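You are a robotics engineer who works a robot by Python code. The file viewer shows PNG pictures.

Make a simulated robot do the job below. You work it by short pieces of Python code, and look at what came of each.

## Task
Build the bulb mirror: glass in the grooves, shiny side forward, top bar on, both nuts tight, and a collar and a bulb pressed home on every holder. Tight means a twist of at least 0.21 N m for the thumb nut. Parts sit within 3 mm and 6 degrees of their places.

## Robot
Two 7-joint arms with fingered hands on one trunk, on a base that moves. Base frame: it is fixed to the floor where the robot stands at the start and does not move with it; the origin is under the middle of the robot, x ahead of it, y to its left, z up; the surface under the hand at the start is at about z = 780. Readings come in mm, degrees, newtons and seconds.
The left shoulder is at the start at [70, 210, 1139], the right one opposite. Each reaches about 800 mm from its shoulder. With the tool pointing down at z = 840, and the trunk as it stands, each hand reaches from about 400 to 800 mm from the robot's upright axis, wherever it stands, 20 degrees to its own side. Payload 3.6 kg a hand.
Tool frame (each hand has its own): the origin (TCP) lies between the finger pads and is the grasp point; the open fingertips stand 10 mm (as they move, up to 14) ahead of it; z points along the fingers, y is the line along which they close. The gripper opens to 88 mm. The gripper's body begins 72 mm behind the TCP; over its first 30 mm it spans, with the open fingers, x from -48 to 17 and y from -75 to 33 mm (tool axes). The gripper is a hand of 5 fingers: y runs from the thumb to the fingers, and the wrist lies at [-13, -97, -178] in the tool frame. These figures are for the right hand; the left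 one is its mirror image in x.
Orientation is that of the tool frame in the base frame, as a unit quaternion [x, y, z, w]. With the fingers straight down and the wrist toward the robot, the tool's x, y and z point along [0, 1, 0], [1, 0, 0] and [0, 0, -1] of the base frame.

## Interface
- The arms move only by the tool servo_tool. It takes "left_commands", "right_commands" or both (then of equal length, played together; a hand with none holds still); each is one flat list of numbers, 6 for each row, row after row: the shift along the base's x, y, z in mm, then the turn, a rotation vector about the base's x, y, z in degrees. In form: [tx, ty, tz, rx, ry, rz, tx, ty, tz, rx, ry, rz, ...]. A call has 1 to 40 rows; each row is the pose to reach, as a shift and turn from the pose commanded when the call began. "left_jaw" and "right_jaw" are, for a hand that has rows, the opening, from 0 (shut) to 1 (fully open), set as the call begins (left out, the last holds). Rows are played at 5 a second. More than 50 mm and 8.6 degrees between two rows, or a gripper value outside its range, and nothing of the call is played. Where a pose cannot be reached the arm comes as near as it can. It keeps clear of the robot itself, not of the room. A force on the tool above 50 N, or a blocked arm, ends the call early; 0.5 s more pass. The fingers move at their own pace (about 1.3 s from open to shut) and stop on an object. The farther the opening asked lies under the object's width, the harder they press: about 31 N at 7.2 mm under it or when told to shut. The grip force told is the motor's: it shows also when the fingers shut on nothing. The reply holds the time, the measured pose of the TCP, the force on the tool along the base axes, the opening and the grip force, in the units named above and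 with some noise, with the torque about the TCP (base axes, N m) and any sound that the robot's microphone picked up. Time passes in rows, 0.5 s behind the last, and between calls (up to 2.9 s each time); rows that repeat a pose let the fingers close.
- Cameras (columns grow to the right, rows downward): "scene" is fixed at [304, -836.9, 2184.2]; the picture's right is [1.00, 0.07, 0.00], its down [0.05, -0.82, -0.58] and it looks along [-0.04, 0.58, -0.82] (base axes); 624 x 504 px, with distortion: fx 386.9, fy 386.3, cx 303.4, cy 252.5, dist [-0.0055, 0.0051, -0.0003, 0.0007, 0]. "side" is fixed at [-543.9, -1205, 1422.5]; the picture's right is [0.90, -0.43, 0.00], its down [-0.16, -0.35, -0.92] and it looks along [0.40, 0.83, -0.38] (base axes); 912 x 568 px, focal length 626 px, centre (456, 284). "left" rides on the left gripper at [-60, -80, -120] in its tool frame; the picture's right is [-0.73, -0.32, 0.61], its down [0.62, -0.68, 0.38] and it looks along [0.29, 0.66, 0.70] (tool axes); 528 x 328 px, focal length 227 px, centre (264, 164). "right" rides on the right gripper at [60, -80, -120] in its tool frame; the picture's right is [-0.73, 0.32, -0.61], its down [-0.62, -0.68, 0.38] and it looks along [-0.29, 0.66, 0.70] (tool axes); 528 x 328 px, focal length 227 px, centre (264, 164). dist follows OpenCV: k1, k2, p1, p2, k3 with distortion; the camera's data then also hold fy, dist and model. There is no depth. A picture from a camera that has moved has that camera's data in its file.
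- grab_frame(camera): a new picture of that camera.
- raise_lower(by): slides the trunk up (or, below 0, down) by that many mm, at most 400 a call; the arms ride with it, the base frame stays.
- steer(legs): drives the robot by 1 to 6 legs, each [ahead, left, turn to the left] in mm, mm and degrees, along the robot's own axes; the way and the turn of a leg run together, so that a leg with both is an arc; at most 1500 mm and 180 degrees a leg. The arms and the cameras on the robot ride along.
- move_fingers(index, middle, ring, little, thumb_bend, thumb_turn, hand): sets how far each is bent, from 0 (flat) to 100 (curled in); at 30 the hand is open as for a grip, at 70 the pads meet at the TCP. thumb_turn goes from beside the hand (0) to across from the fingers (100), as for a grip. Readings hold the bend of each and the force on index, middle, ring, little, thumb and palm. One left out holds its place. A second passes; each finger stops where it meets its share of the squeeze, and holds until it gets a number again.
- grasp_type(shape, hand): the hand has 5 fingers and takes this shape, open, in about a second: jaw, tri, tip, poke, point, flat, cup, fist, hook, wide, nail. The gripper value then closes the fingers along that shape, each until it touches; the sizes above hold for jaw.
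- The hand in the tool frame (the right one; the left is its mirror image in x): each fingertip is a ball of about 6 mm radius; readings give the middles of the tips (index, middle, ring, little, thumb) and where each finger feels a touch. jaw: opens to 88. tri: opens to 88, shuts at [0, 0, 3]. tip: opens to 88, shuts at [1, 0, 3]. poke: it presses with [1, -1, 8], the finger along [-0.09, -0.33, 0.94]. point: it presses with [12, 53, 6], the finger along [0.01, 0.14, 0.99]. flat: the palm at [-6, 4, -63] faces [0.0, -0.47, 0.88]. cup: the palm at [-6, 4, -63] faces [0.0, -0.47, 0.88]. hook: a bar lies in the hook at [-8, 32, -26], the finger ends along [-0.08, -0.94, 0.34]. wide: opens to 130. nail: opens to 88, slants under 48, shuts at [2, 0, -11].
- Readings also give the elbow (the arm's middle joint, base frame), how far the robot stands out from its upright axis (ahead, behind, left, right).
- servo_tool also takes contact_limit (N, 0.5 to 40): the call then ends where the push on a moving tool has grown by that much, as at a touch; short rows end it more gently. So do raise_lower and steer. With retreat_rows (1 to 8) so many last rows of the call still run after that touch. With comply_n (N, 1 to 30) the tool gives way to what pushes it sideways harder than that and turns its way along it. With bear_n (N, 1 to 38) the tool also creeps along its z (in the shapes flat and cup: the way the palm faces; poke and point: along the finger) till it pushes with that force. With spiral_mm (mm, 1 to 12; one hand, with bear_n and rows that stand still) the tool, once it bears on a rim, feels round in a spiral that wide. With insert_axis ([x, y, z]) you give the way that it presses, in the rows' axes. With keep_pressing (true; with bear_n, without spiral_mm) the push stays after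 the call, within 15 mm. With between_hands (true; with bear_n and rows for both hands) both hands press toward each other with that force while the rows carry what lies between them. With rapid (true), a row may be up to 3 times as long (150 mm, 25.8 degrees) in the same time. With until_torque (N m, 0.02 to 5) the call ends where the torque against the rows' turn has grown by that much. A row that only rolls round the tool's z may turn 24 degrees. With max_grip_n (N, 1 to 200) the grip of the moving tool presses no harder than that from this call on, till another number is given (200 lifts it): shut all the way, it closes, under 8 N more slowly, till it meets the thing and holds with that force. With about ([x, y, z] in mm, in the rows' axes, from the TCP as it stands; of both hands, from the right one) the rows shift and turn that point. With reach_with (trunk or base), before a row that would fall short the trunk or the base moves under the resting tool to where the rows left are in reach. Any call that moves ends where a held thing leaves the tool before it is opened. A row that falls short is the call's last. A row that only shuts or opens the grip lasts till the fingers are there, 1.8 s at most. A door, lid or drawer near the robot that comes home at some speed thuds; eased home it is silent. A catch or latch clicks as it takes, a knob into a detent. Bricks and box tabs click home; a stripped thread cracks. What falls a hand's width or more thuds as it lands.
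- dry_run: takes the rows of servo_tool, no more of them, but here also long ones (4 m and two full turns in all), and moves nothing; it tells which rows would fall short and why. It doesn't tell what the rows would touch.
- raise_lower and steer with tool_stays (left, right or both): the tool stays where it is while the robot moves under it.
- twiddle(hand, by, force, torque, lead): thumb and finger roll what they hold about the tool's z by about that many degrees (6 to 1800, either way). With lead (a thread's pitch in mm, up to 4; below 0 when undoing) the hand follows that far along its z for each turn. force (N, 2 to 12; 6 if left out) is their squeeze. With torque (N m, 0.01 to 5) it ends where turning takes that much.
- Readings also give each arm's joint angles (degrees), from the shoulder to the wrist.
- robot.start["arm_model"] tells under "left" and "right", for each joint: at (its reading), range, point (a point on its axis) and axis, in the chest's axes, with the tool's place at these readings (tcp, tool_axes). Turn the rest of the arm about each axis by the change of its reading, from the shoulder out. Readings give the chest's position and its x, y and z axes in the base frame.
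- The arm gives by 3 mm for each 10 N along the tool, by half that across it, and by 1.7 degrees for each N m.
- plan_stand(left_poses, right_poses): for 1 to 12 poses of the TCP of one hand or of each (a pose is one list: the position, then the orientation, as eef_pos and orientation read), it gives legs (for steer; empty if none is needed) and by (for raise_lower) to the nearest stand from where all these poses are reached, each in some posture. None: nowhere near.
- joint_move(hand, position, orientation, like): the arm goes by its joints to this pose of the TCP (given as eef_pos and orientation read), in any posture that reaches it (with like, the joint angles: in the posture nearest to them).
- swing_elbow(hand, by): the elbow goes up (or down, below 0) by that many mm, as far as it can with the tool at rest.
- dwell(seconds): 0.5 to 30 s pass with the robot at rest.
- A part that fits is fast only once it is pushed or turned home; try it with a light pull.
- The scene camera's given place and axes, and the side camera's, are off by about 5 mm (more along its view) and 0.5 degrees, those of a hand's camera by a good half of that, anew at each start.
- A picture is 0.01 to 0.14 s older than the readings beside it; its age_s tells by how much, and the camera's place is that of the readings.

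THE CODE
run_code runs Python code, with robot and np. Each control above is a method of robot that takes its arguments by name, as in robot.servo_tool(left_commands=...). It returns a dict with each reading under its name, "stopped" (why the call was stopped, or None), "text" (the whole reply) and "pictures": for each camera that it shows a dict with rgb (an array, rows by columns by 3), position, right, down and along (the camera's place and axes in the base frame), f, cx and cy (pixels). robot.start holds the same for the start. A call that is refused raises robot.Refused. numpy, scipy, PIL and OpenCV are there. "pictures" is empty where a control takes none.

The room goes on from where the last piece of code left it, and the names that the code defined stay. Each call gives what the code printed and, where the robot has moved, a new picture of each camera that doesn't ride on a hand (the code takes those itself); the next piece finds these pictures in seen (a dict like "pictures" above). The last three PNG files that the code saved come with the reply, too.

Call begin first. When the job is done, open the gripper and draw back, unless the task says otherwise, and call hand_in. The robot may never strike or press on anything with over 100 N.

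Request:
begin()

```text
The code runs in /workdir/runs/start0.
t: 0.0
left_eef_pos: [409.3, 14.6, 1240.9]
left_orientation: [0.707, 0.708, -0.001, 0.001]
left_contact_force: [0.2, -0.2, -0.6]
left_ft_torque: [-0.01, 0.01, -0.01]
left_finger_gap: 87.7
left_gripper_force: 0.2
left_shape: jaw
left_bend: [30.0, 30.0, 30.0, 30.0, 30.0, 97.0]
left_finger forces: [0.0, 0.0, 0.1, 0.0, 0.0, 0.0]
left_fingertips: [[-5.6, 49.6, 2.5], [9.3, 50.7, 3.2], [23.1, 50.3, 0.3], [35.1, 47.9, -16.1], [0.2, -50.0, 1.2]]
left_joint angles: [151.3, 23.0, -104.1, 104.5, 110.8, -80.8, 77.1]
left_elbow: [215.8, 304.7, 1394.3]
right_eef_pos: [413.9, -391.3, 1182.0]
right_orientation: [0.707, 0.707, 0.0, 0.0]
right_contact_force: [0.3, -0.1, 0.1]
right_ft_torque: [0.0, 0.0, 0.01]
right_finger_gap: 87.8
right_gripper_force: 0.1
right_shape: jaw
right_bend: [30.0, 30.0, 30.0, 30.0, 30.0, 97.0]
right_finger forces: [0.1, 0.1, 0.0, 0.0, 0.1, 0.0]
right_fingertips: [[4.7, 48.9, 1.9], [-9.0, 50.4, 2.7], [-22.4, 49.6, -0.3], [-36.7, 48.2, -15.9], [0.2, -49.5, 1.1]]
right_joint angles: [22.3, 120.2, -0.1, 112.4, 112.8, -65.0, 21.3]
right_elbow: [39.6, -473.7, 1293.8]
trunk travel left (down, up): [-675.0, 265.0]
robot x, y, heading: [0.2, 0.4, -0.0]
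stands out: [477.0, 267.0, 365.0, 551.0]
chest position: [2.9, -2.6, 1139.5]
chest axes: [[1.0, 0.0, -0.0016], [0.0, 1.0, 0.0012], [0.0016, -0.0012, 1.0]]
at 0 s; pictures: scene, side
```

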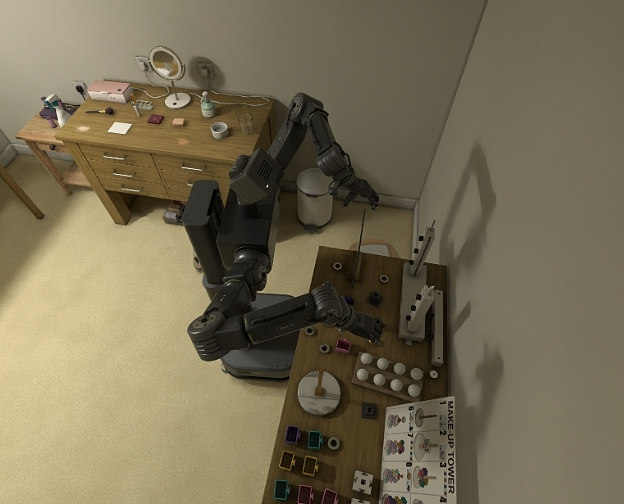

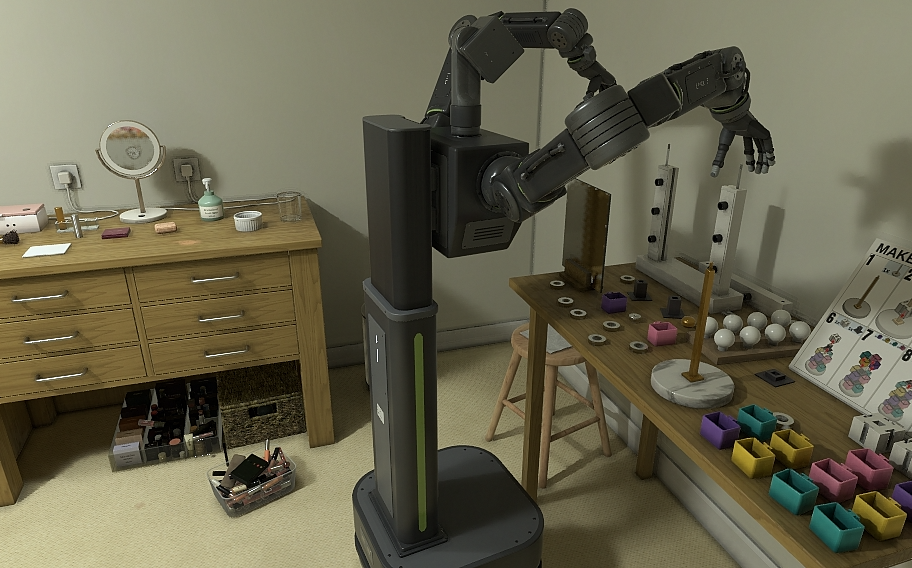

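```python
from PIL import Image
import cv2, json, os
print(os.getcwd())
print(robot.start.keys())
def save(p,name,scale=1,crop=None):
    a=p['rgb'] if isinstance(p,dict) else p
    if crop: a=a[crop[1]:crop[3],crop[0]:crop[2]]
    if scale!=1: a=cv2.resize(a,None,fx=scale,fy=scale,interpolation=cv2.INTER_CUBIC)
    Image.fromarray(a).save(name)
r=robot.grab_frame(camera='left'); print(r.keys()); pl=r['pictures']['left']; print({k:v for k,v in pl.items() if k!='rgb'})
r=robot.grab_frame(camera='right'); pr=r['pictures']['right']; print({k:v for k,v in pr.items() if k!='rgb'})
save(pl,'l.png',2); save(pr,'r.png',2)
save(robot.start['pictures']['side'],'s.png',3,(490,130,912,450))
print(robot.start['arm_model'])
```

```text
/workdir/runs/start0
dict_keys(['stopped', 'text', 't', 'left_eef_pos', 'left_orientation', 'left_contact_force', 'left_ft_torque', 'left_finger_gap', 'left_gripper_force', 'left_shape', 'left_bend', 'left_finger forces', 'left_fingertips', 'left_joint angles', 'left_elbow', 'right_eef_pos', 'right_orientation', 'right_contact_force', 'right_ft_torque', 'right_finger_gap', 'right_gripper_force', 'right_shape', 'right_bend', 'right_finger forces', 'right_fingertips', 'right_joint angles', 'right_elbow', 'trunk travel left (down, up)', 'robot x, y, heading', 'stands out', 'chest position', 'chest axes', 'pictures', 'arm_model'])
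dict_keys(['stopped', 'text', 'taken', 'pictures'])
{'position': array([ 331.5,  -45. , 1361.5]), 'right': array([-0.3241, -0.7258, -0.6067]), 'down': array([-0.6823,  0.6236, -0.3815]), 'along': array([ 0.6552,  0.2902, -0.6974]), 'f': 227.1, 'cx': 264.0, 'cy': 164.0, 'age_s': 0.046}
{'position': array([ 332.7, -331.6, 1302.2]), 'right': array([ 0.3218, -0.7265,  0.6071]), 'down': array([-0.682 , -0.6226, -0.3837]), 'along': array([ 0.6568, -0.2905, -0.6959]), 'f': 227.1, 'cx': 264.0, 'cy': 164.0, 'age_s': 0.04}
{'left': {'at': [151.33, 22.99, -104.15, 104.48, 110.76, -80.82, 77.09], 'range': [[-66.0, 170.0], [-23.0, 147.0], [-147.0, 147.0], [2.0, 144.0], [-164.0, 164.0], [-81.0, 81.0], [-172.0, 172.0]], 'point': [[68.2, 143.7, 0.1], [68.2, 211.7, 0.0], [108.7, 247.7, 74.4], [214.8, 305.8, 254.2], [255.5, 220.7, 279.3], [309.6, 30.2, 280.8], [342.8, 30.1, 237.0]], 'axis': [[0.0, -1.0, 0.0012], [-0.8782, 0.0006, 0.4783], [-0.4403, -0.3916, -0.808], [0.8059, 0.2243, -0.5479], [-0.2731, 0.962, -0.0079], [-0.7768, -0.2253, -0.5881], [-0.6038, 0.001, 0.7972]], 'slides': [False, False, False, False, False, False, False], 'tcp': [406.9, 17.3, 103.2], 'tool_axes': [[-0.001, 1.0, -0.002], [1.0, 0.001, 0.0024], [0.0024, -0.002, -1.0]]}, 'right': {'at': [22.31, 120.25, -0.09, 112.41, 112.85, -65.02, 21.3], 'range': [[-66.0, 170.0], [-23.0, 147.0], [-147.0, 147.0], [2.0, 144.0], [-164.0, 164.0], [-81.0, 81.0], [-172.0, 172.0]], 'point': [[68.2, -141.0, 0.4], [68.2, -208.9, 0.5], [50.5, -288.4, 43.5], [36.2, -473.8, 154.8], [127.8, -466.4, 187.7], [311.6, -401.3, 222.0], [344.9, -401.4, 178.2]], 'axis': [[0.0, -1.0, 0.0012], [-0.9245, -0.0005, -0.3811], [-0.192, -0.8633, 0.4667], [-0.3278, 0.5047, 0.7986], [0.9284, 0.3288, 0.1733], [0.2886, -0.9316, 0.221], [0.6043, -0.0018, -0.7968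]], 'slides': [False, False, False, False, False, False, False], 'tcp': [409.1, -389.0, 44.5], 'tool_axes': [[0.0009, 1.0, -0.0016], [1.0, -0.0008, 0.0031], [0.0031, -0.0016, -1.0]]}}
at 0 s; pictures: l.png, r.png, s.png
```

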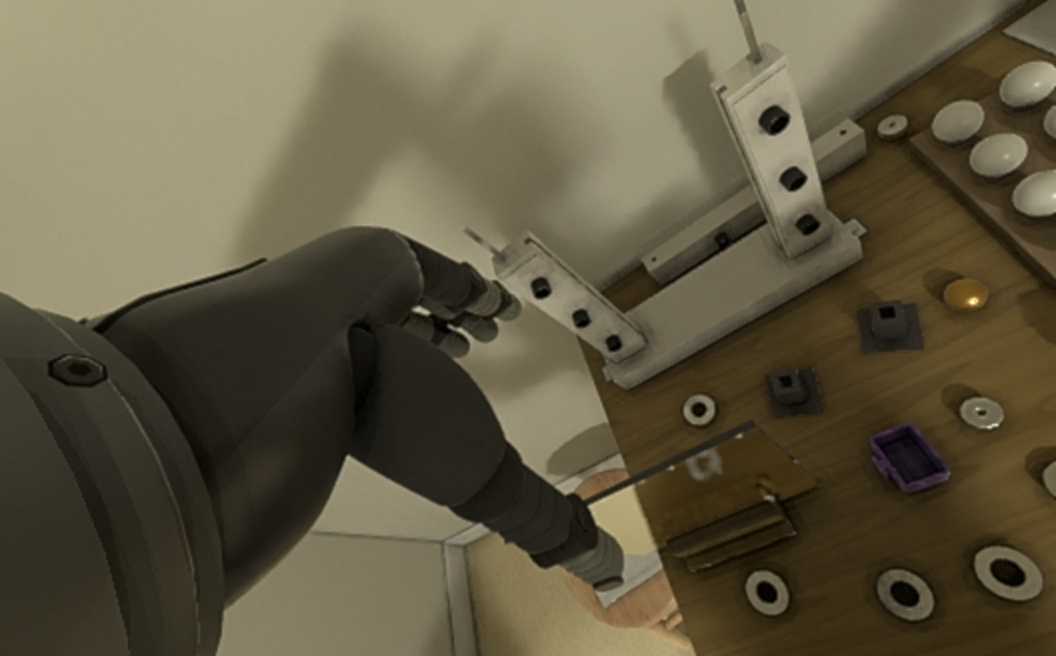

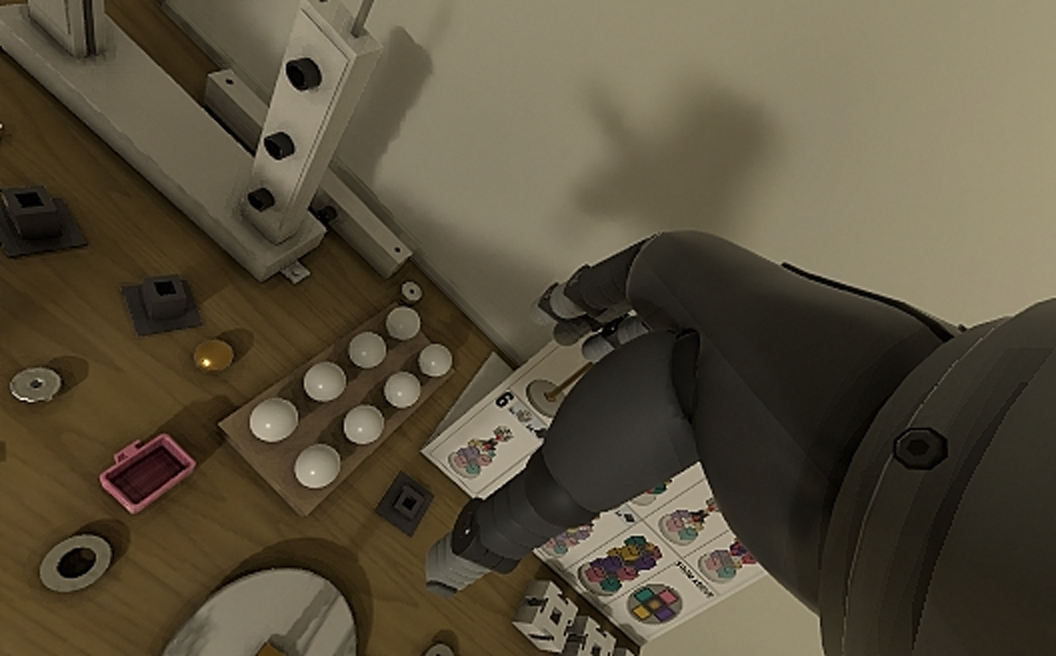

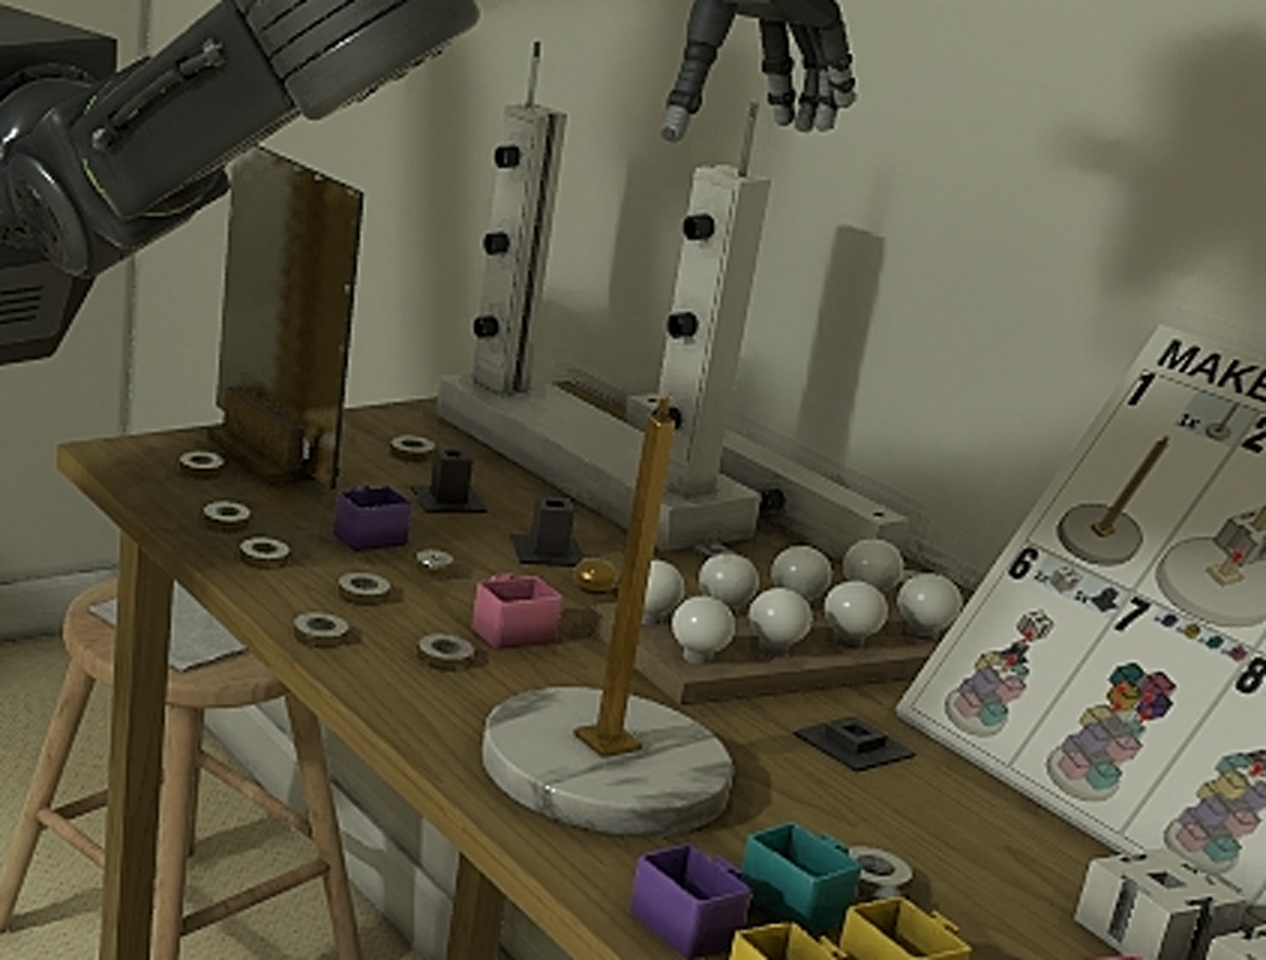

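```python
S0=robot.start['pictures']
print({k:v for k,v in S0['scene'].items() if k!='rgb'})
print({k:v for k,v in S0['side'].items() if k!='rgb'})
save(S0['scene'],'s.png',5,(270,190,480,460))
save(pl,'l.png',4,(220,0,528,328))
save(pr,'r.png',4,(0,0,300,300))
```

```text
{'position': array([ 304. , -836.9, 2184.2]), 'right': array([0.9978, 0.0656, 0.    ]), 'down': array([ 0.0536, -0.8152, -0.5767]), 'along': array([-0.0378,  0.5754, -0.817 ]), 'f': 386.9, 'cx': 303.4, 'cy': 252.5, 'fy': 386.3, 'dist': array([-0.0055,  0.0051, -0.0003,  0.0007,  0.    ]), 'model': 'radial', 'age_s': 0.07}
{'position': array([ -543.9, -1205. ,  1422.5]), 'right': array([ 0.9032, -0.4293,  0.    ]), 'down': array([-0.1645, -0.3462, -0.9236]), 'along': array([ 0.3965,  0.8342, -0.3833]), 'f': 626.4, 'cx': 456.0, 'cy': 284.0, 'age_s': 0.101}
at 0 s; pictures: s.png, l.png, r.png
```

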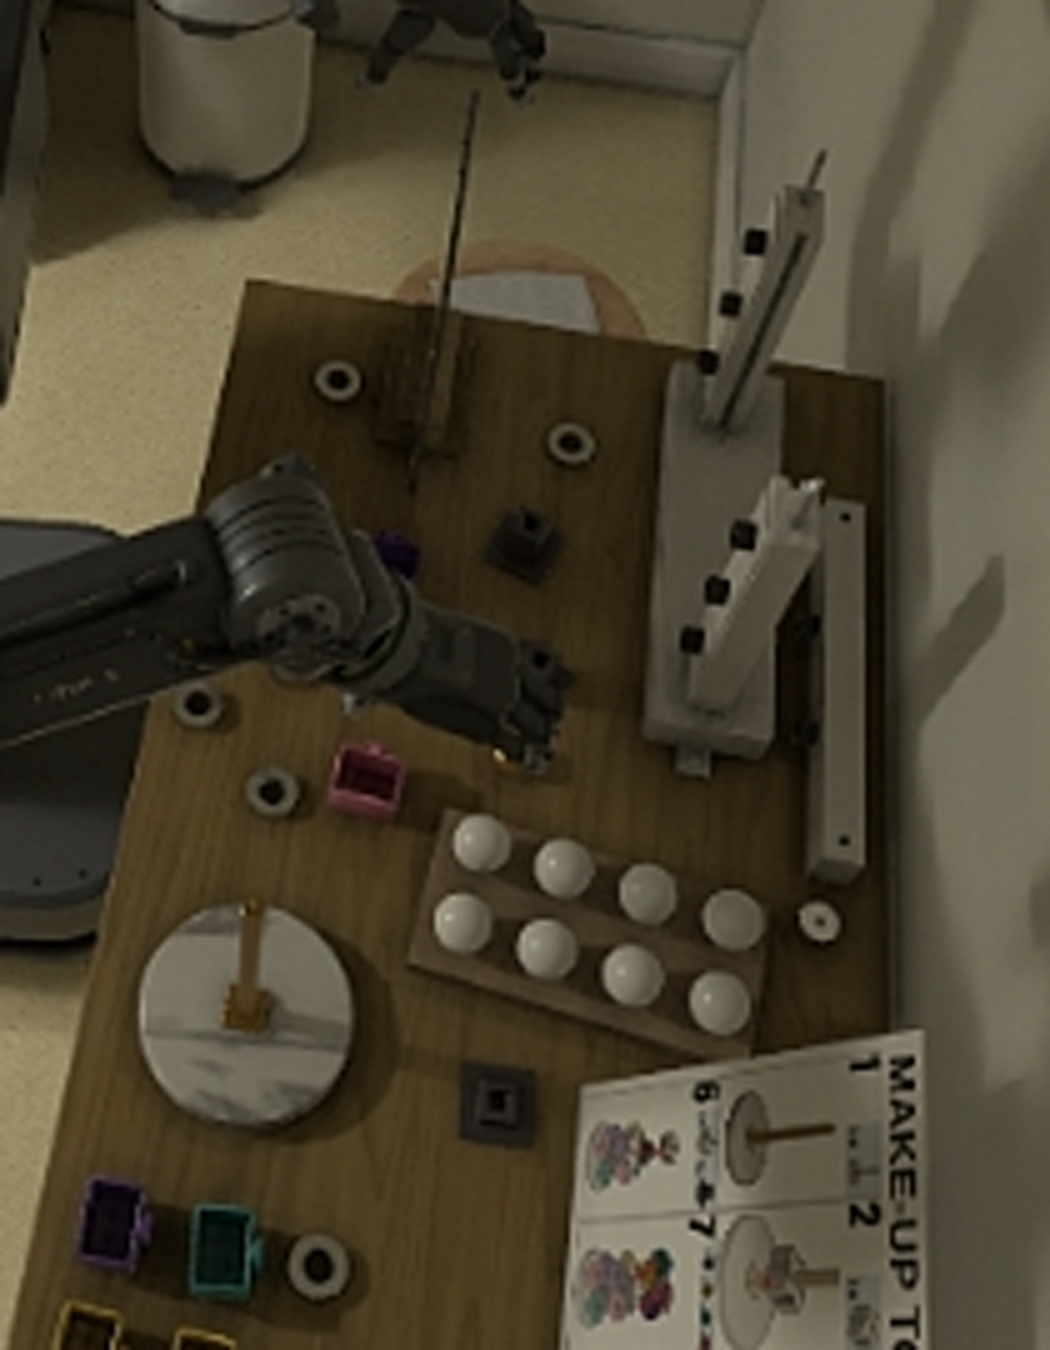

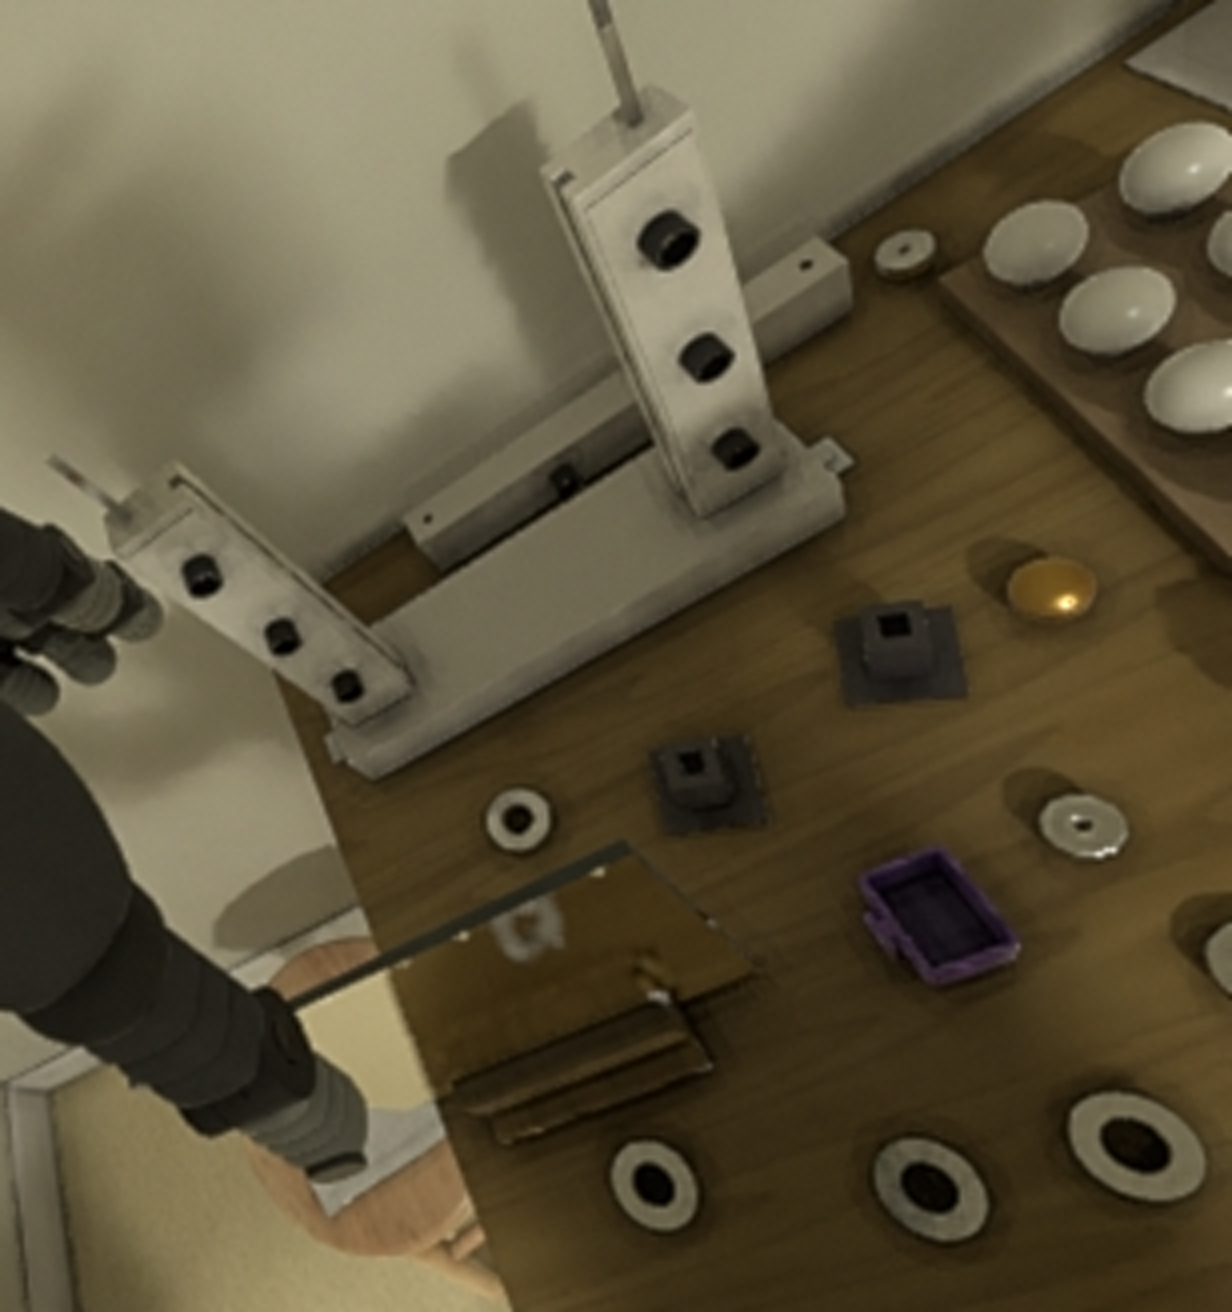

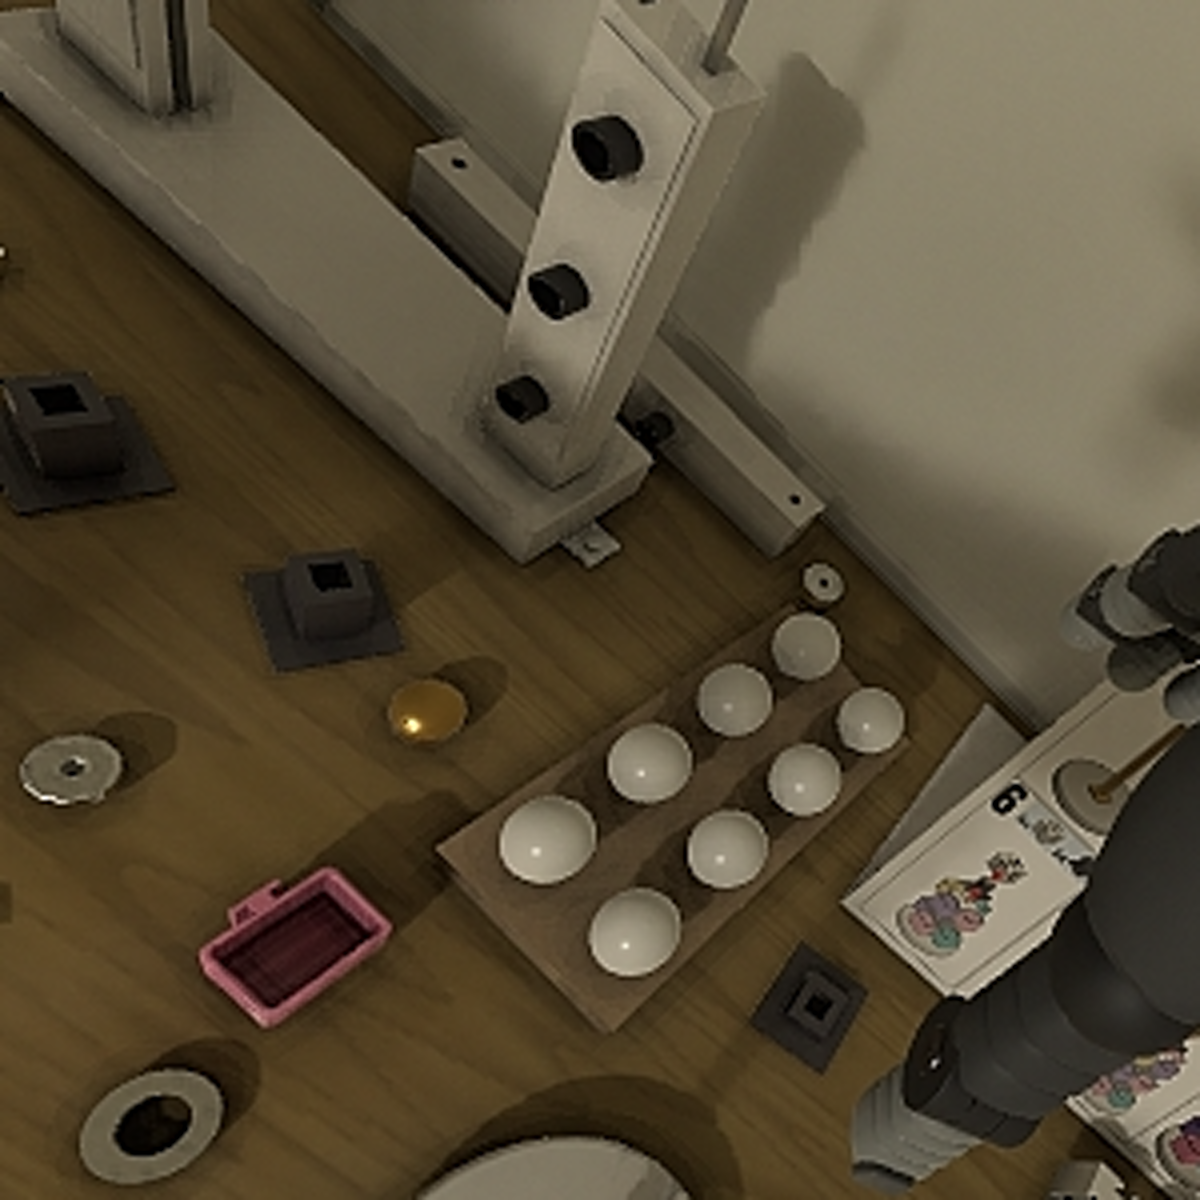

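```python
from scipy.spatial.transform import Rotation as Rot
np.set_printoptions(precision=1,suppress=True,linewidth=150)
def ray(p,u,v):
    x=(u-p['cx'])/p['f']; y=(v-p['cy'])/p.get('fy',p['f'])
    if 'dist' in p:
        q=cv2.undistortPoints(np.array([[[x,y]]],float),np.eye(3),np.array(p['dist'],float))[0,0]; x,y=q
    d=np.array(p['along'])+x*np.array(p['right'])+y*np.array(p['down'])
    return np.array(p['position'],float),d/np.linalg.norm(d)
def hit(p,u,v,z,ax=2):
    o,d=ray(p,u,v); return o+d*(z-o[ax])/d[ax]
def tri(obs):
    A=np.zeros((3,3));b=np.zeros(3);rs=[]
    for p,u,v in obs:
        o,d=ray(p,u,v); M=np.eye(3)-np.outer(d,d); A+=M;b+=M@o; rs.append((o,M))
    P=np.linalg.solve(A,b)
    return P,np.array([np.linalg.norm(M@(P-o)) for o,M in rs])
def proj(p,P):
    d=np.array(P,float)-p['position']; z=d@p['along']; x=d@p['right']/z; y=d@p['down']/z
    if 'dist' in p:
        k1,k2,p1,p2,k3=p['dist']; r2=x*x+y*y; k=1+k1*r2+k2*r2*r2+k3*r2**3
        x,y=x*k+2*p1*x*y+p2*(r2+2*x*x), y*k+p1*(r2+2*y*y)+2*p2*x*y
    return np.array([p['cx']+p['f']*x,p['cy']+p.get('fy',p['f'])*y])
sc=S0['scene'];sd=S0['side']
C=lambda X,Y:(sc,270+X/5,190+Y/5)
D=lambda X,Y:(sd,490+X/3,130+Y/3)
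L=lambda X,Y:(pl,220+X/4,Y/4)
Rr=lambda X,Y:(pr,X/4,Y/4)
pts={
'nutA':[L(1083,824),Rr(73,767),D(434,555)],
'nutB':[L(904,250),Rr(823,583),C(820,921)],
'barholeR':[L(805,264),Rr(795,499),C(844,840),D(879,514)],
'barholeL':[L(427,518),Rr(459,163),C(846,517)],
'studRbase':[L(633,120),Rr(714,68),D(744,176)],
'studLbase':[L(120,513),C(806,198),D(531,106)],
'studLtop':[L(55,460),C(824,152),D(538,43)],
'hR3':[L(678,243),Rr(592,152),D(692,228),C(733,535)],
'hR2':[L(712,360),Rr(545,293),D(676,325),C(707,590)],
'hR1':[L(738,452),Rr(510,400),C(683,640)],
'hL3':[L(203,580),D(502,157),C(746,241)],
'hL2':[L(283,641),D(490,244),C(720,303)],
'hL1':[L(347,691),D(480,327),C(698,362)],
'col1':[L(518,818),C(571,443),D(412,444)],
'col2':[L(654,1184),C(338,381),D(201,460)],
'col3':[L(931,1188),D(227,512)],
'col4':[L(1135,1146),D(265,548)],
'col7':[Rr(151,1126),C(272,791),D(446,647)],
'col6':[C(198,705),D(321,626)],
'col8':[C(319,1265),D(878,866)],
'b1':[Rr(547,840),C(482,843),L(1203,387)],
'b2':[Rr(650,763),C(563,868),L(1118,310),D(729,578)],
'b3':[Rr(735,699),C(648,894),L(1036,242),D(801,573)],
'b4':[Rr(806,646),C(734,919),D(873,567)],
'b5':[Rr(635,932),C(462,923),D(703,626)],
'b8':[Rr(870,720),C(719,1003),D(930,603)],
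'glassTR':[L(627,846),D(362,192)],
'glassBR':[L(762,970),D(334,487),C(413,490)],
'glassTL':[C(476,92),D(258,148)],
'baseFR':[L(843,512),Rr(524,562),D(668,548)],
}
for k,o in pts.items(): print(k,*tri(o))
print(hit(*D(364,584),790))
print('table corners',hit(*C(247,281),780),hit(*C(884,380),780),hit(*C(0,1340),780),hit(*C(890,1000),780))
```

```text
nutA [ 415.5 -177.   787.2] [2.3 0.2 2.5]
nutB [ 735.8 -365.8  785.2] [ 6.7  5.4 11.2]
barholeR [ 749.6 -314.2  815.8] [ 7.   3.6 12.   8. ]
barholeL [792.6 -41.9 810.3] [7.3 6.5 9.4]
studRbase [ 655.3 -204.1 1076.3] [3.5 2.3 5.4]
studLbase [ 709.4   76.9 1070.4] [7.2 5.4 8.4]
studLtop [ 705.6   74.  1126.3] [7.3 6.2 8.3]
hR3 [ 633.1 -187.7 1032.4] [ 8.   3.5  7.4 10. ]
hR2 [ 633.8 -187.3  951.9] [ 7.6  4.   7.1 10.1]
hR1 [ 635.5 -188.5  872.6] [5.4 6.6 8.8]
hL3 [ 674.2   67.8 1028. ] [7.  8.3 6. ]
hL2 [673.2  68.1 946.8] [7.2 8.4 6.5]
hL1 [673.6  68.2 865.4] [6.4 8.1 6.7]
col1 [580.   38.2 774.3] [ 8.7 11.   7.6]
col2 [380.1  88.9 775. ] [ 8.8 12.1  5.9]
col3 [325.  -23.  779.1] [1.2 1.2]
col4 [310.1 -97.  780.3] [0.9 0.9]
col7 [ 335.6 -288.   777.9] [ 9.9 12.1  3.8]
col6 [ 284.8 -210.   766.6] [4.2 4.2]
col8 [ 389.  -606.7  770.7] [2.1 2.1]
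b1 [ 499.7 -335.3  842.4] [26.2  5.1 30.4]
b2 [ 557.2 -347.9  823. ] [18.3  2.  35.  17.3]
b3 [ 616.3 -362.1  821.8] [17.1  1.4 34.3 18.2]
b4 [ 669.5 -373.2  808.5] [8.3 8.7 6.3]
b5 [ 474.3 -390.1  811.4] [ 8.8 10.3  4.8]
b8 [ 653.  -433.4  810.1] [7.7 8.3 5.9]
glassTR [ 433.6  -26.  1042.8] [2.2 2.2]
glassBR [441.5 -21.4 781.2] [11.4  5.1 14.5]
glassTL [ 485.2  200.6 1029.1] [6.4 6.4]
baseFR [ 613.3 -228.1  775.9] [2.6 0.3 2.3]
[ 326.2 -198.6  790. ]
table corners [308.5 191.4 780. ] [864.  121.1 780. ] [ 184.5 -667.9  780. ] [ 790.6 -411.9  780. ]
at 0 s; pictures: none, as the robot has not moved
```

```python
import time, pickle
ST=dict(robot.start)
LOG=[]
def upd(r):
    global ST
    for k,v in r.items():
        if k not in('pictures',): ST[k]=v
    return r
def pose(h): return np.array(ST[h+'_eef_pos'],float),Rot.from_quat(ST[h+'_orientation'])
def show(h=None):
    for hh in ([h] if h else ['left','right']):
        p,R=pose(hh);M=R.as_matrix()
        print(hh,'p',p,'y',np.round(M[:,1],3).tolist(),'z',np.round(M[:,2],3).tolist(),'F',ST[hh+'_contact_force'],'T',ST[hh+'_ft_torque'],'gap',ST[hh+'_finger_gap'],'grip',ST[hh+'_gripper_force'])
        print('   q',ST[hh+'_joint angles'],'elbow',ST[hh+'_elbow'],'ff',ST[hh+'_finger forces'])
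    print('   stopped:',ST.get('stopped'),'t',ST['t'],'base',ST['robot x, y, heading'],'chest',ST['chest position'])
def RYZ(y,z):
    z=np.array(z,float);z/=np.linalg.norm(z);y=np.array(y,float);y=y-z*(y@z);y/=np.linalg.norm(y)
    return Rot.from_matrix(np.c_[np.cross(y,z),y,z])
def RZ(a): return Rot.from_euler('z',a,degrees=True)
def RV(ax,a): ax=np.array(ax,float); return Rot.from_rotvec(ax/np.linalg.norm(ax)*np.radians(a))
def rows_for(h,wps,step=25,astep=6,start=None):
    p0,R0=start if start else pose(h); p,R=p0,R0; rows=[]
    for wp in wps:
        p1,R1=wp; p1=p if p1 is None else np.array(p1,float); R1=R if R1 is None else R1
        dv=(R1*R.inv()).as_rotvec()
        n=int(max(1,np.ceil(np.linalg.norm(p1-p)/step),np.ceil(np.degrees(np.linalg.norm(dv))/astep)))
        for i in range(1,n+1):
            t=i/n; pp=p+(p1-p)*t; RR=Rot.from_rotvec(dv*t)*R
            rows.append(np.r_[pp-p0,np.degrees((RR*R0.inv()).as_rotvec())])
        p,R=p1,R1
    return rows
def flat(rows): return [round(float(x),3) for r_ in rows for x in r_]
def dry(h,wps,**k):
    rows=rows_for(h,wps,step=k.get('step',60),astep=k.get('astep',15))
    r=robot.dry_run(**{h+'_commands':flat(rows[:40])}); return r
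r=dry('right',[([450,-300,1150],None)]); print(r)
print(robot.start['text'])
print([m for m in dir(robot) if not m.startswith('_')])
```

```text
{'stopped': None, 'text': 'every row is in reach\nright fingertips at the last pose, as now bent (base frame): [[497.0, -294.0, 1148.0], [498.0, -308.0, 1147.0], [498.0, -322.0, 1150.0], [496.0, -335.0, 1166.0], [398.0, -299.0, 1149.0]]', 'every row is in reach': '', 'right fingertips at the last pose, as now bent (base frame)': [[497.0, -294.0, 1148.0], [498.0, -308.0, 1147.0], [498.0, -322.0, 1150.0], [496.0, -335.0, 1166.0], [398.0, -299.0, 1149.0]], 'pictures': {}}
t: 0.0
left_eef_pos: [409.3, 14.6, 1240.9]
left_orientation: [0.707, 0.708, -0.001, 0.001]
left_contact_force: [0.2, -0.2, -0.6]
left_ft_torque: [-0.01, 0.01, -0.01]
left_finger_gap: 87.7
left_gripper_force: 0.2
left_shape: jaw
left_bend: [30.0, 30.0, 30.0, 30.0, 30.0, 97.0]
left_finger forces: [0.0, 0.0, 0.1, 0.0, 0.0, 0.0]
left_fingertips: [[-5.6, 49.6, 2.5], [9.3, 50.7, 3.2], [23.1, 50.3, 0.3], [35.1, 47.9, -16.1], [0.2, -50.0, 1.2]]
left_joint angles: [151.3, 23.0, -104.1, 104.5, 110.8, -80.8, 77.1]
left_elbow: [215.8, 304.7, 1394.3]
right_eef_pos: [413.9, -391.3, 1182.0]
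right_orientation: [0.707, 0.707, 0.0, 0.0]
right_contact_force: [0.3, -0.1, 0.1]
right_ft_torque: [0.0, 0.0, 0.01]
right_finger_gap: 87.8
right_gripper_force: 0.1
right_shape: jaw
right_bend: [30.0, 30.0, 30.0, 30.0, 30.0, 97.0]
right_finger forces: [0.1, 0.1, 0.0, 0.0, 0.1, 0.0]
right_fingertips: [[4.7, 48.9, 1.9], [-9.0, 50.4, 2.7], [-22.4, 49.6, -0.3], [-36.7, 48.2, -15.9], [0.2, -49.5, 1.1]]
right_joint angles: [22.3, 120.2, -0.1, 112.4, 112.8, -65.0, 21.3]
right_elbow: [39.6, -473.7, 1293.8]
trunk travel left (down, up): [-675.0, 265.0]
robot x, y, heading: [0.2, 0.4, -0.0]
stands out: [477.0, 267.0, 365.0, 551.0]
chest position: [2.9, -2.6, 1139.5]
chest axes: [[1.0, 0.0, -0.0016], [0.0, 1.0, 0.0012], [0.0016, -0.0012, 1.0]]
['Refused', 'start']
at 0 s; pictures: scene, side
```

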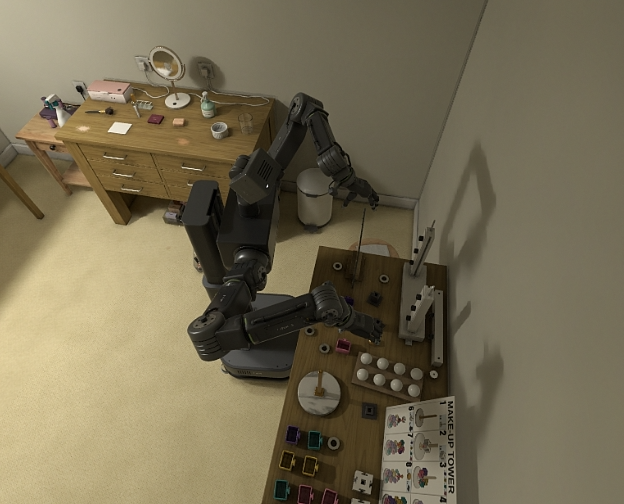

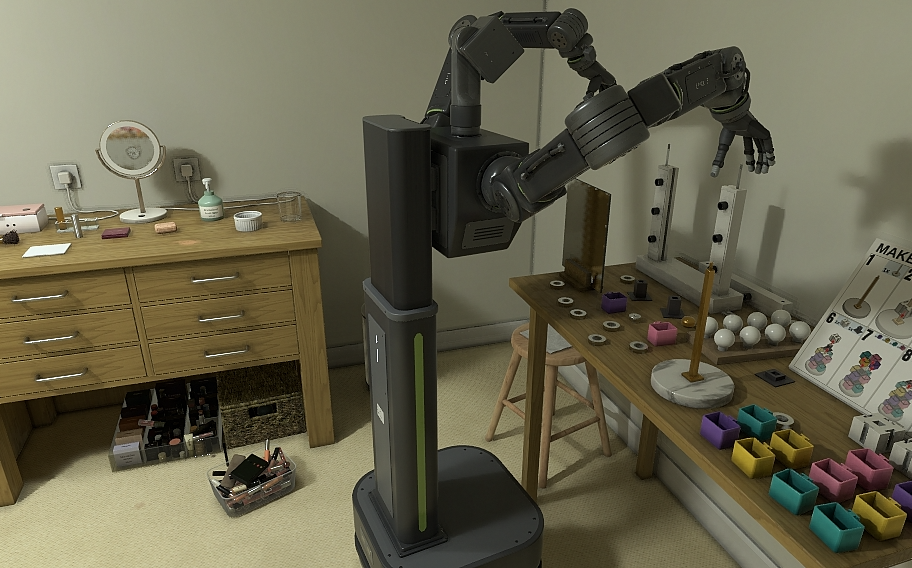

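```python
AM=robot.start['arm_model']
def fk(h,q,chest=None,cax=None):
    m=AM[h]; R=np.eye(3); t=np.zeros(3); pts=[];axs=[]
    for i in range(7):
        a=np.array(m['axis'][i]); a=a/np.linalg.norm(a); c=np.array(m['point'][i])
        pts.append(R@c+t); axs.append(R@a)
        Ri=Rot.from_rotvec(a*np.radians(q[i]-m['at'][i])).as_matrix()
        t=t+R@(c-Ri@c); R=R@Ri
    p=R@np.array(m['tcp'])+t; Rt=R@np.array(m['tool_axes']).T
    ch=np.array(ST['chest position'] if chest is None else chest); CA=np.array(ST['chest axes']).T if cax is None else cax
    return CA@p+ch, CA@Rt, np.array(pts)@CA.T+ch, np.array(axs)@CA.T
PICS={}
def snap(h,name=None,scale=2,fn=None,crop=None):
    r=robot.grab_frame(camera=h); p=r['pictures'][h]; p=dict(p); p['cam']=h
    if h in('left','right'): p['tcp']=pose(h)
    if name: PICS[name]=p
    if fn: save(p,fn,scale,crop)
    return p
for n,p,h in(('l0',pl,'left'),('r0',pr,'right')):
    p['cam']=h;p['tcp']=pose(h);PICS[n]=p
sc['cam']='scene';sd['cam']='side';PICS['sc0']=sc;PICS['sd0']=sd
r=upd(robot.raise_lower(by=120)); print(r['text']); 
for h in('left','right'): print(fk(h,ST[h+'_joint angles'])[0])
snap('left','l1',2,'l.png');snap('right','r1',2,'r.png');
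```

```text
t: 1.9
left_eef_pos: [410.2, 14.0, 1361.1]
left_orientation: [0.707, 0.707, -0.001, 0.0]
left_contact_force: [0.6, -0.4, 0.1]
left_ft_torque: [-0.01, -0.02, 0.02]
left_finger_gap: 87.7
left_gripper_force: 0.3
left_shape: jaw
left_bend: [30.0, 30.0, 30.0, 30.0, 30.0, 97.0]
left_finger forces: [0.0, 0.0, 0.2, 0.0, 0.0, 0.1]
left_fingertips: [[-5.6, 49.6, 2.5], [9.3, 50.7, 3.2], [23.1, 50.3, 0.3], [35.1, 47.9, -16.1], [0.2, -50.0, 1.2]]
left_joint angles: [151.2, 23.0, -104.1, 104.6, 110.6, -80.8, 77.2]
left_elbow: [218.5, 305.3, 1513.2]
right_eef_pos: [412.0, -391.4, 1300.7]
right_orientation: [0.707, 0.707, 0.0, -0.001]
right_contact_force: [0.3, 0.1, 0.3]
right_ft_torque: [0.0, 0.01, 0.01]
right_finger_gap: 87.8
right_gripper_force: 0.0
right_shape: jaw
right_bend: [30.0, 30.0, 30.0, 30.0, 30.0, 97.0]
right_finger forces: [0.0, 0.0, 0.0, 0.0, 0.1, 0.0]
right_fingertips: [[4.7, 48.9, 1.9], [-9.0, 50.4, 2.7], [-22.4, 49.6, -0.3], [-36.7, 48.2, -15.9], [0.2, -49.5, 1.1]]
right_joint angles: [22.5, 120.0, -0.3, 112.6, 112.7, -65.1, 21.4]
right_elbow: [37.1, -478.2, 1412.1]
trunk travel left (down, up): [-795.0, 145.0]
robot x, y, heading: [0.2, 0.4, -0.0]
stands out: [476.0, 267.0, 364.0, 552.0]
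chest position: [1.7, -1.3, 1259.6]
chest axes: [[1.0, 0.0, -0.0014], [0.0, 1.0, 0.0013], [0.0014, -0.0013, 1.0]]
[ 408.9   15.8 1361.4]
[ 410.4 -390.2 1301.4]
at 2 s; pictures: scene, side, l.png, r.png
```

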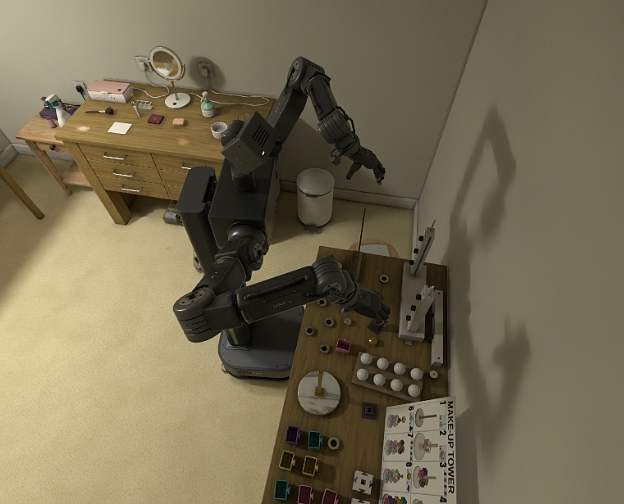

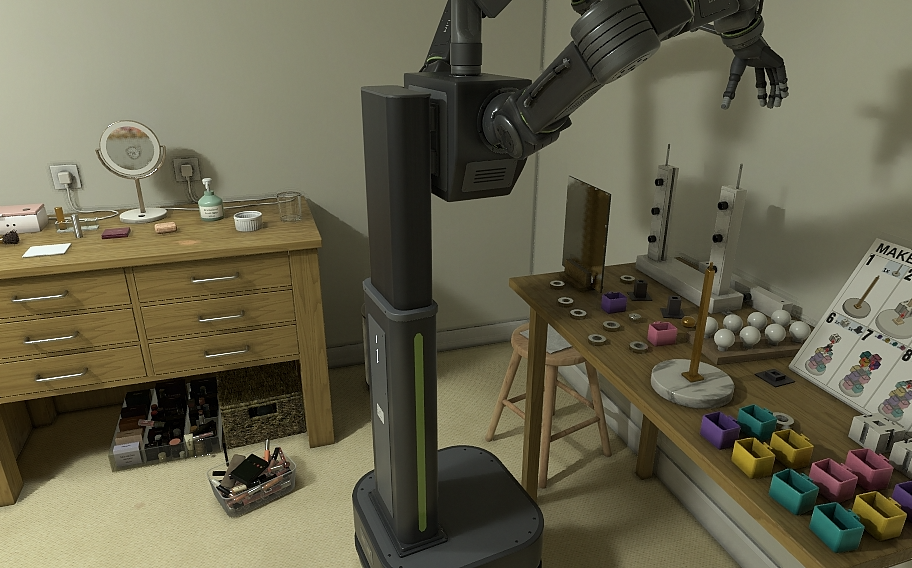

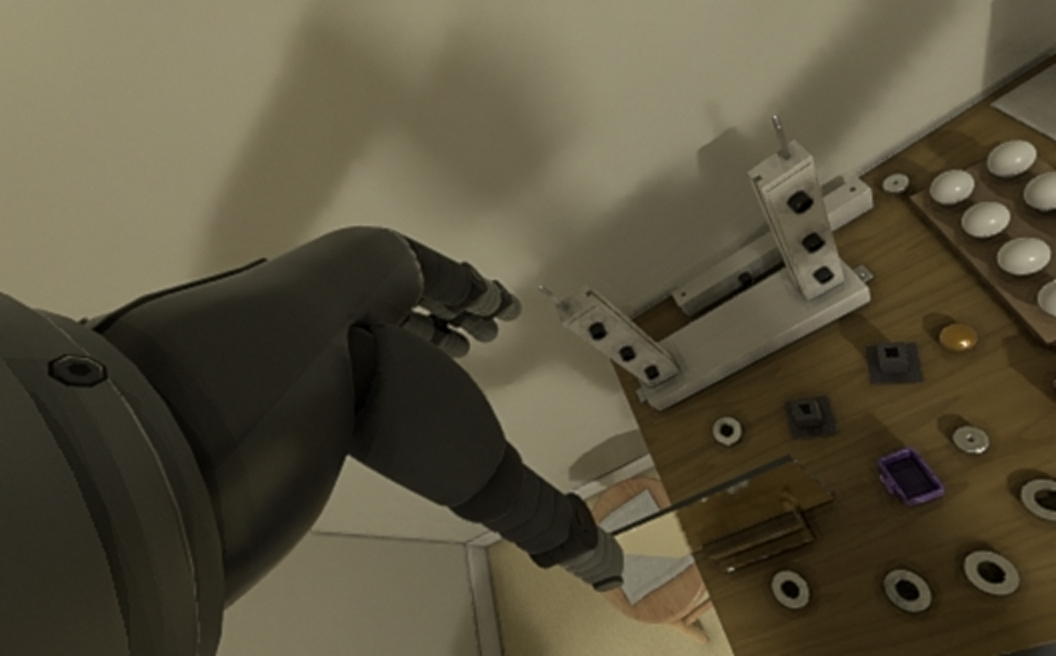

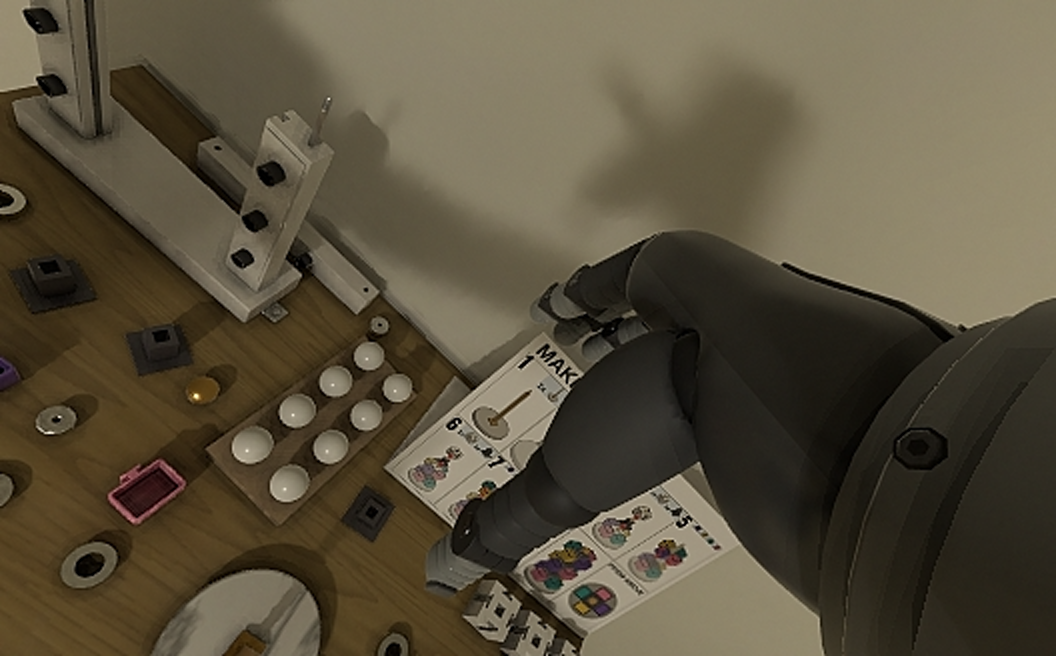

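```python
RD=RYZ([1,0,0],[0,0,-1])
def go(h,wps,step=30,astep=6,hold=0,quiet=False,**kw):
    if isinstance(wps,tuple): wps=[wps]
    rows=rows_for(h,wps,step,astep)
    rows+= [rows[-1]]*hold
    if len(rows)>40: raise ValueError('too many rows %d'%len(rows))
    if 'jaw' in kw: kw[h+'_jaw']=kw.pop('jaw')
    r=upd(robot.servo_tool(**{h+'_commands':flat(rows)},**kw))
    extra=[l for l in r['text'].split('\n') if l.split(':')[0] not in robot.start]
    if not quiet or r['stopped'] or extra:
        show(h)
        if extra: print('   EXTRA',extra)
    return r
for i in range(3):
    r=upd(robot.dwell(seconds=0.5)); print(r['left_eef_pos'],r['right_eef_pos'],r['right_orientation'],snap('right')['position'],snap('right')['along'].tolist())
go('right',([560,-380,1230],RZ(-8)*RD)); snap('right','r2',2,'r.png')
go('left',([560,230,1230],RZ(-8)*RD)); snap('left','l2',2,'l.png');
```

```text
[410.3, 14.2, 1361.6] [411.9, -391.8, 1300.5] [0.707, 0.707, 0.0, -0.001] [ 332.2 -332.6 1422. ] [0.657, -0.2892, -0.6963]
[410.4, 14.1, 1361.6] [412.1, -391.9, 1300.6] [0.707, 0.707, 0.0, -0.001] [ 332.3 -332.6 1422.1] [0.6569, -0.2892, -0.6963]
[411.4, 14.4, 1361.3] [412.0, -391.9, 1300.6] [0.707, 0.707, 0.0, -0.001] [ 332.3 -332.7 1422.1] [0.657, -0.2892, -0.6963]
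right p [ 560.  -379.4 1231.9] y [0.991, -0.137, 0.007] z [0.007, 0.001, -1.0] F [0.2, 0.7, -0.8] T [-0.03, 0.01, 0.0] gap 87.9 grip 0.0
   q [-21.3, 132.4, 17.2, 94.4, 109.4, -45.4, 32.6] elbow [172.8, -431.1, 1450.0] ff [0.1, 0.0, 0.0, 0.1, 0.0, 0.0]
   stopped: None t 6.0 base [0.2, 0.4, -0.0] chest [2.0, -1.4, 1259.9]
   EXTRA ["right joints allow a turn about the tool's z of: [60.0, -70.0]"]
left p [ 559.7  231.  1230.4] y [0.991, -0.137, -0.002] z [-0.001, 0.004, -1.0] F [0.4, -1.1, 0.1] T [-0.01, 0.01, -0.01] gap 87.7 grip 0.1
   q [134.1, 51.7, -121.1, 102.0, 92.7, -60.8, 41.1] elbow [232.2, 435.2, 1394.0] ff [0.0, 0.1, 0.0, 0.0, 0.0, 0.0]
   stopped: None t 9.3 base [0.2, 0.4, -0.0] chest [3.5, -0.6, 1260.3]
   EXTRA ["left joints allow a turn about the tool's z of: [80.0, -70.0]"]
at 9 s; pictures: scene, side, r.png, l.png
```

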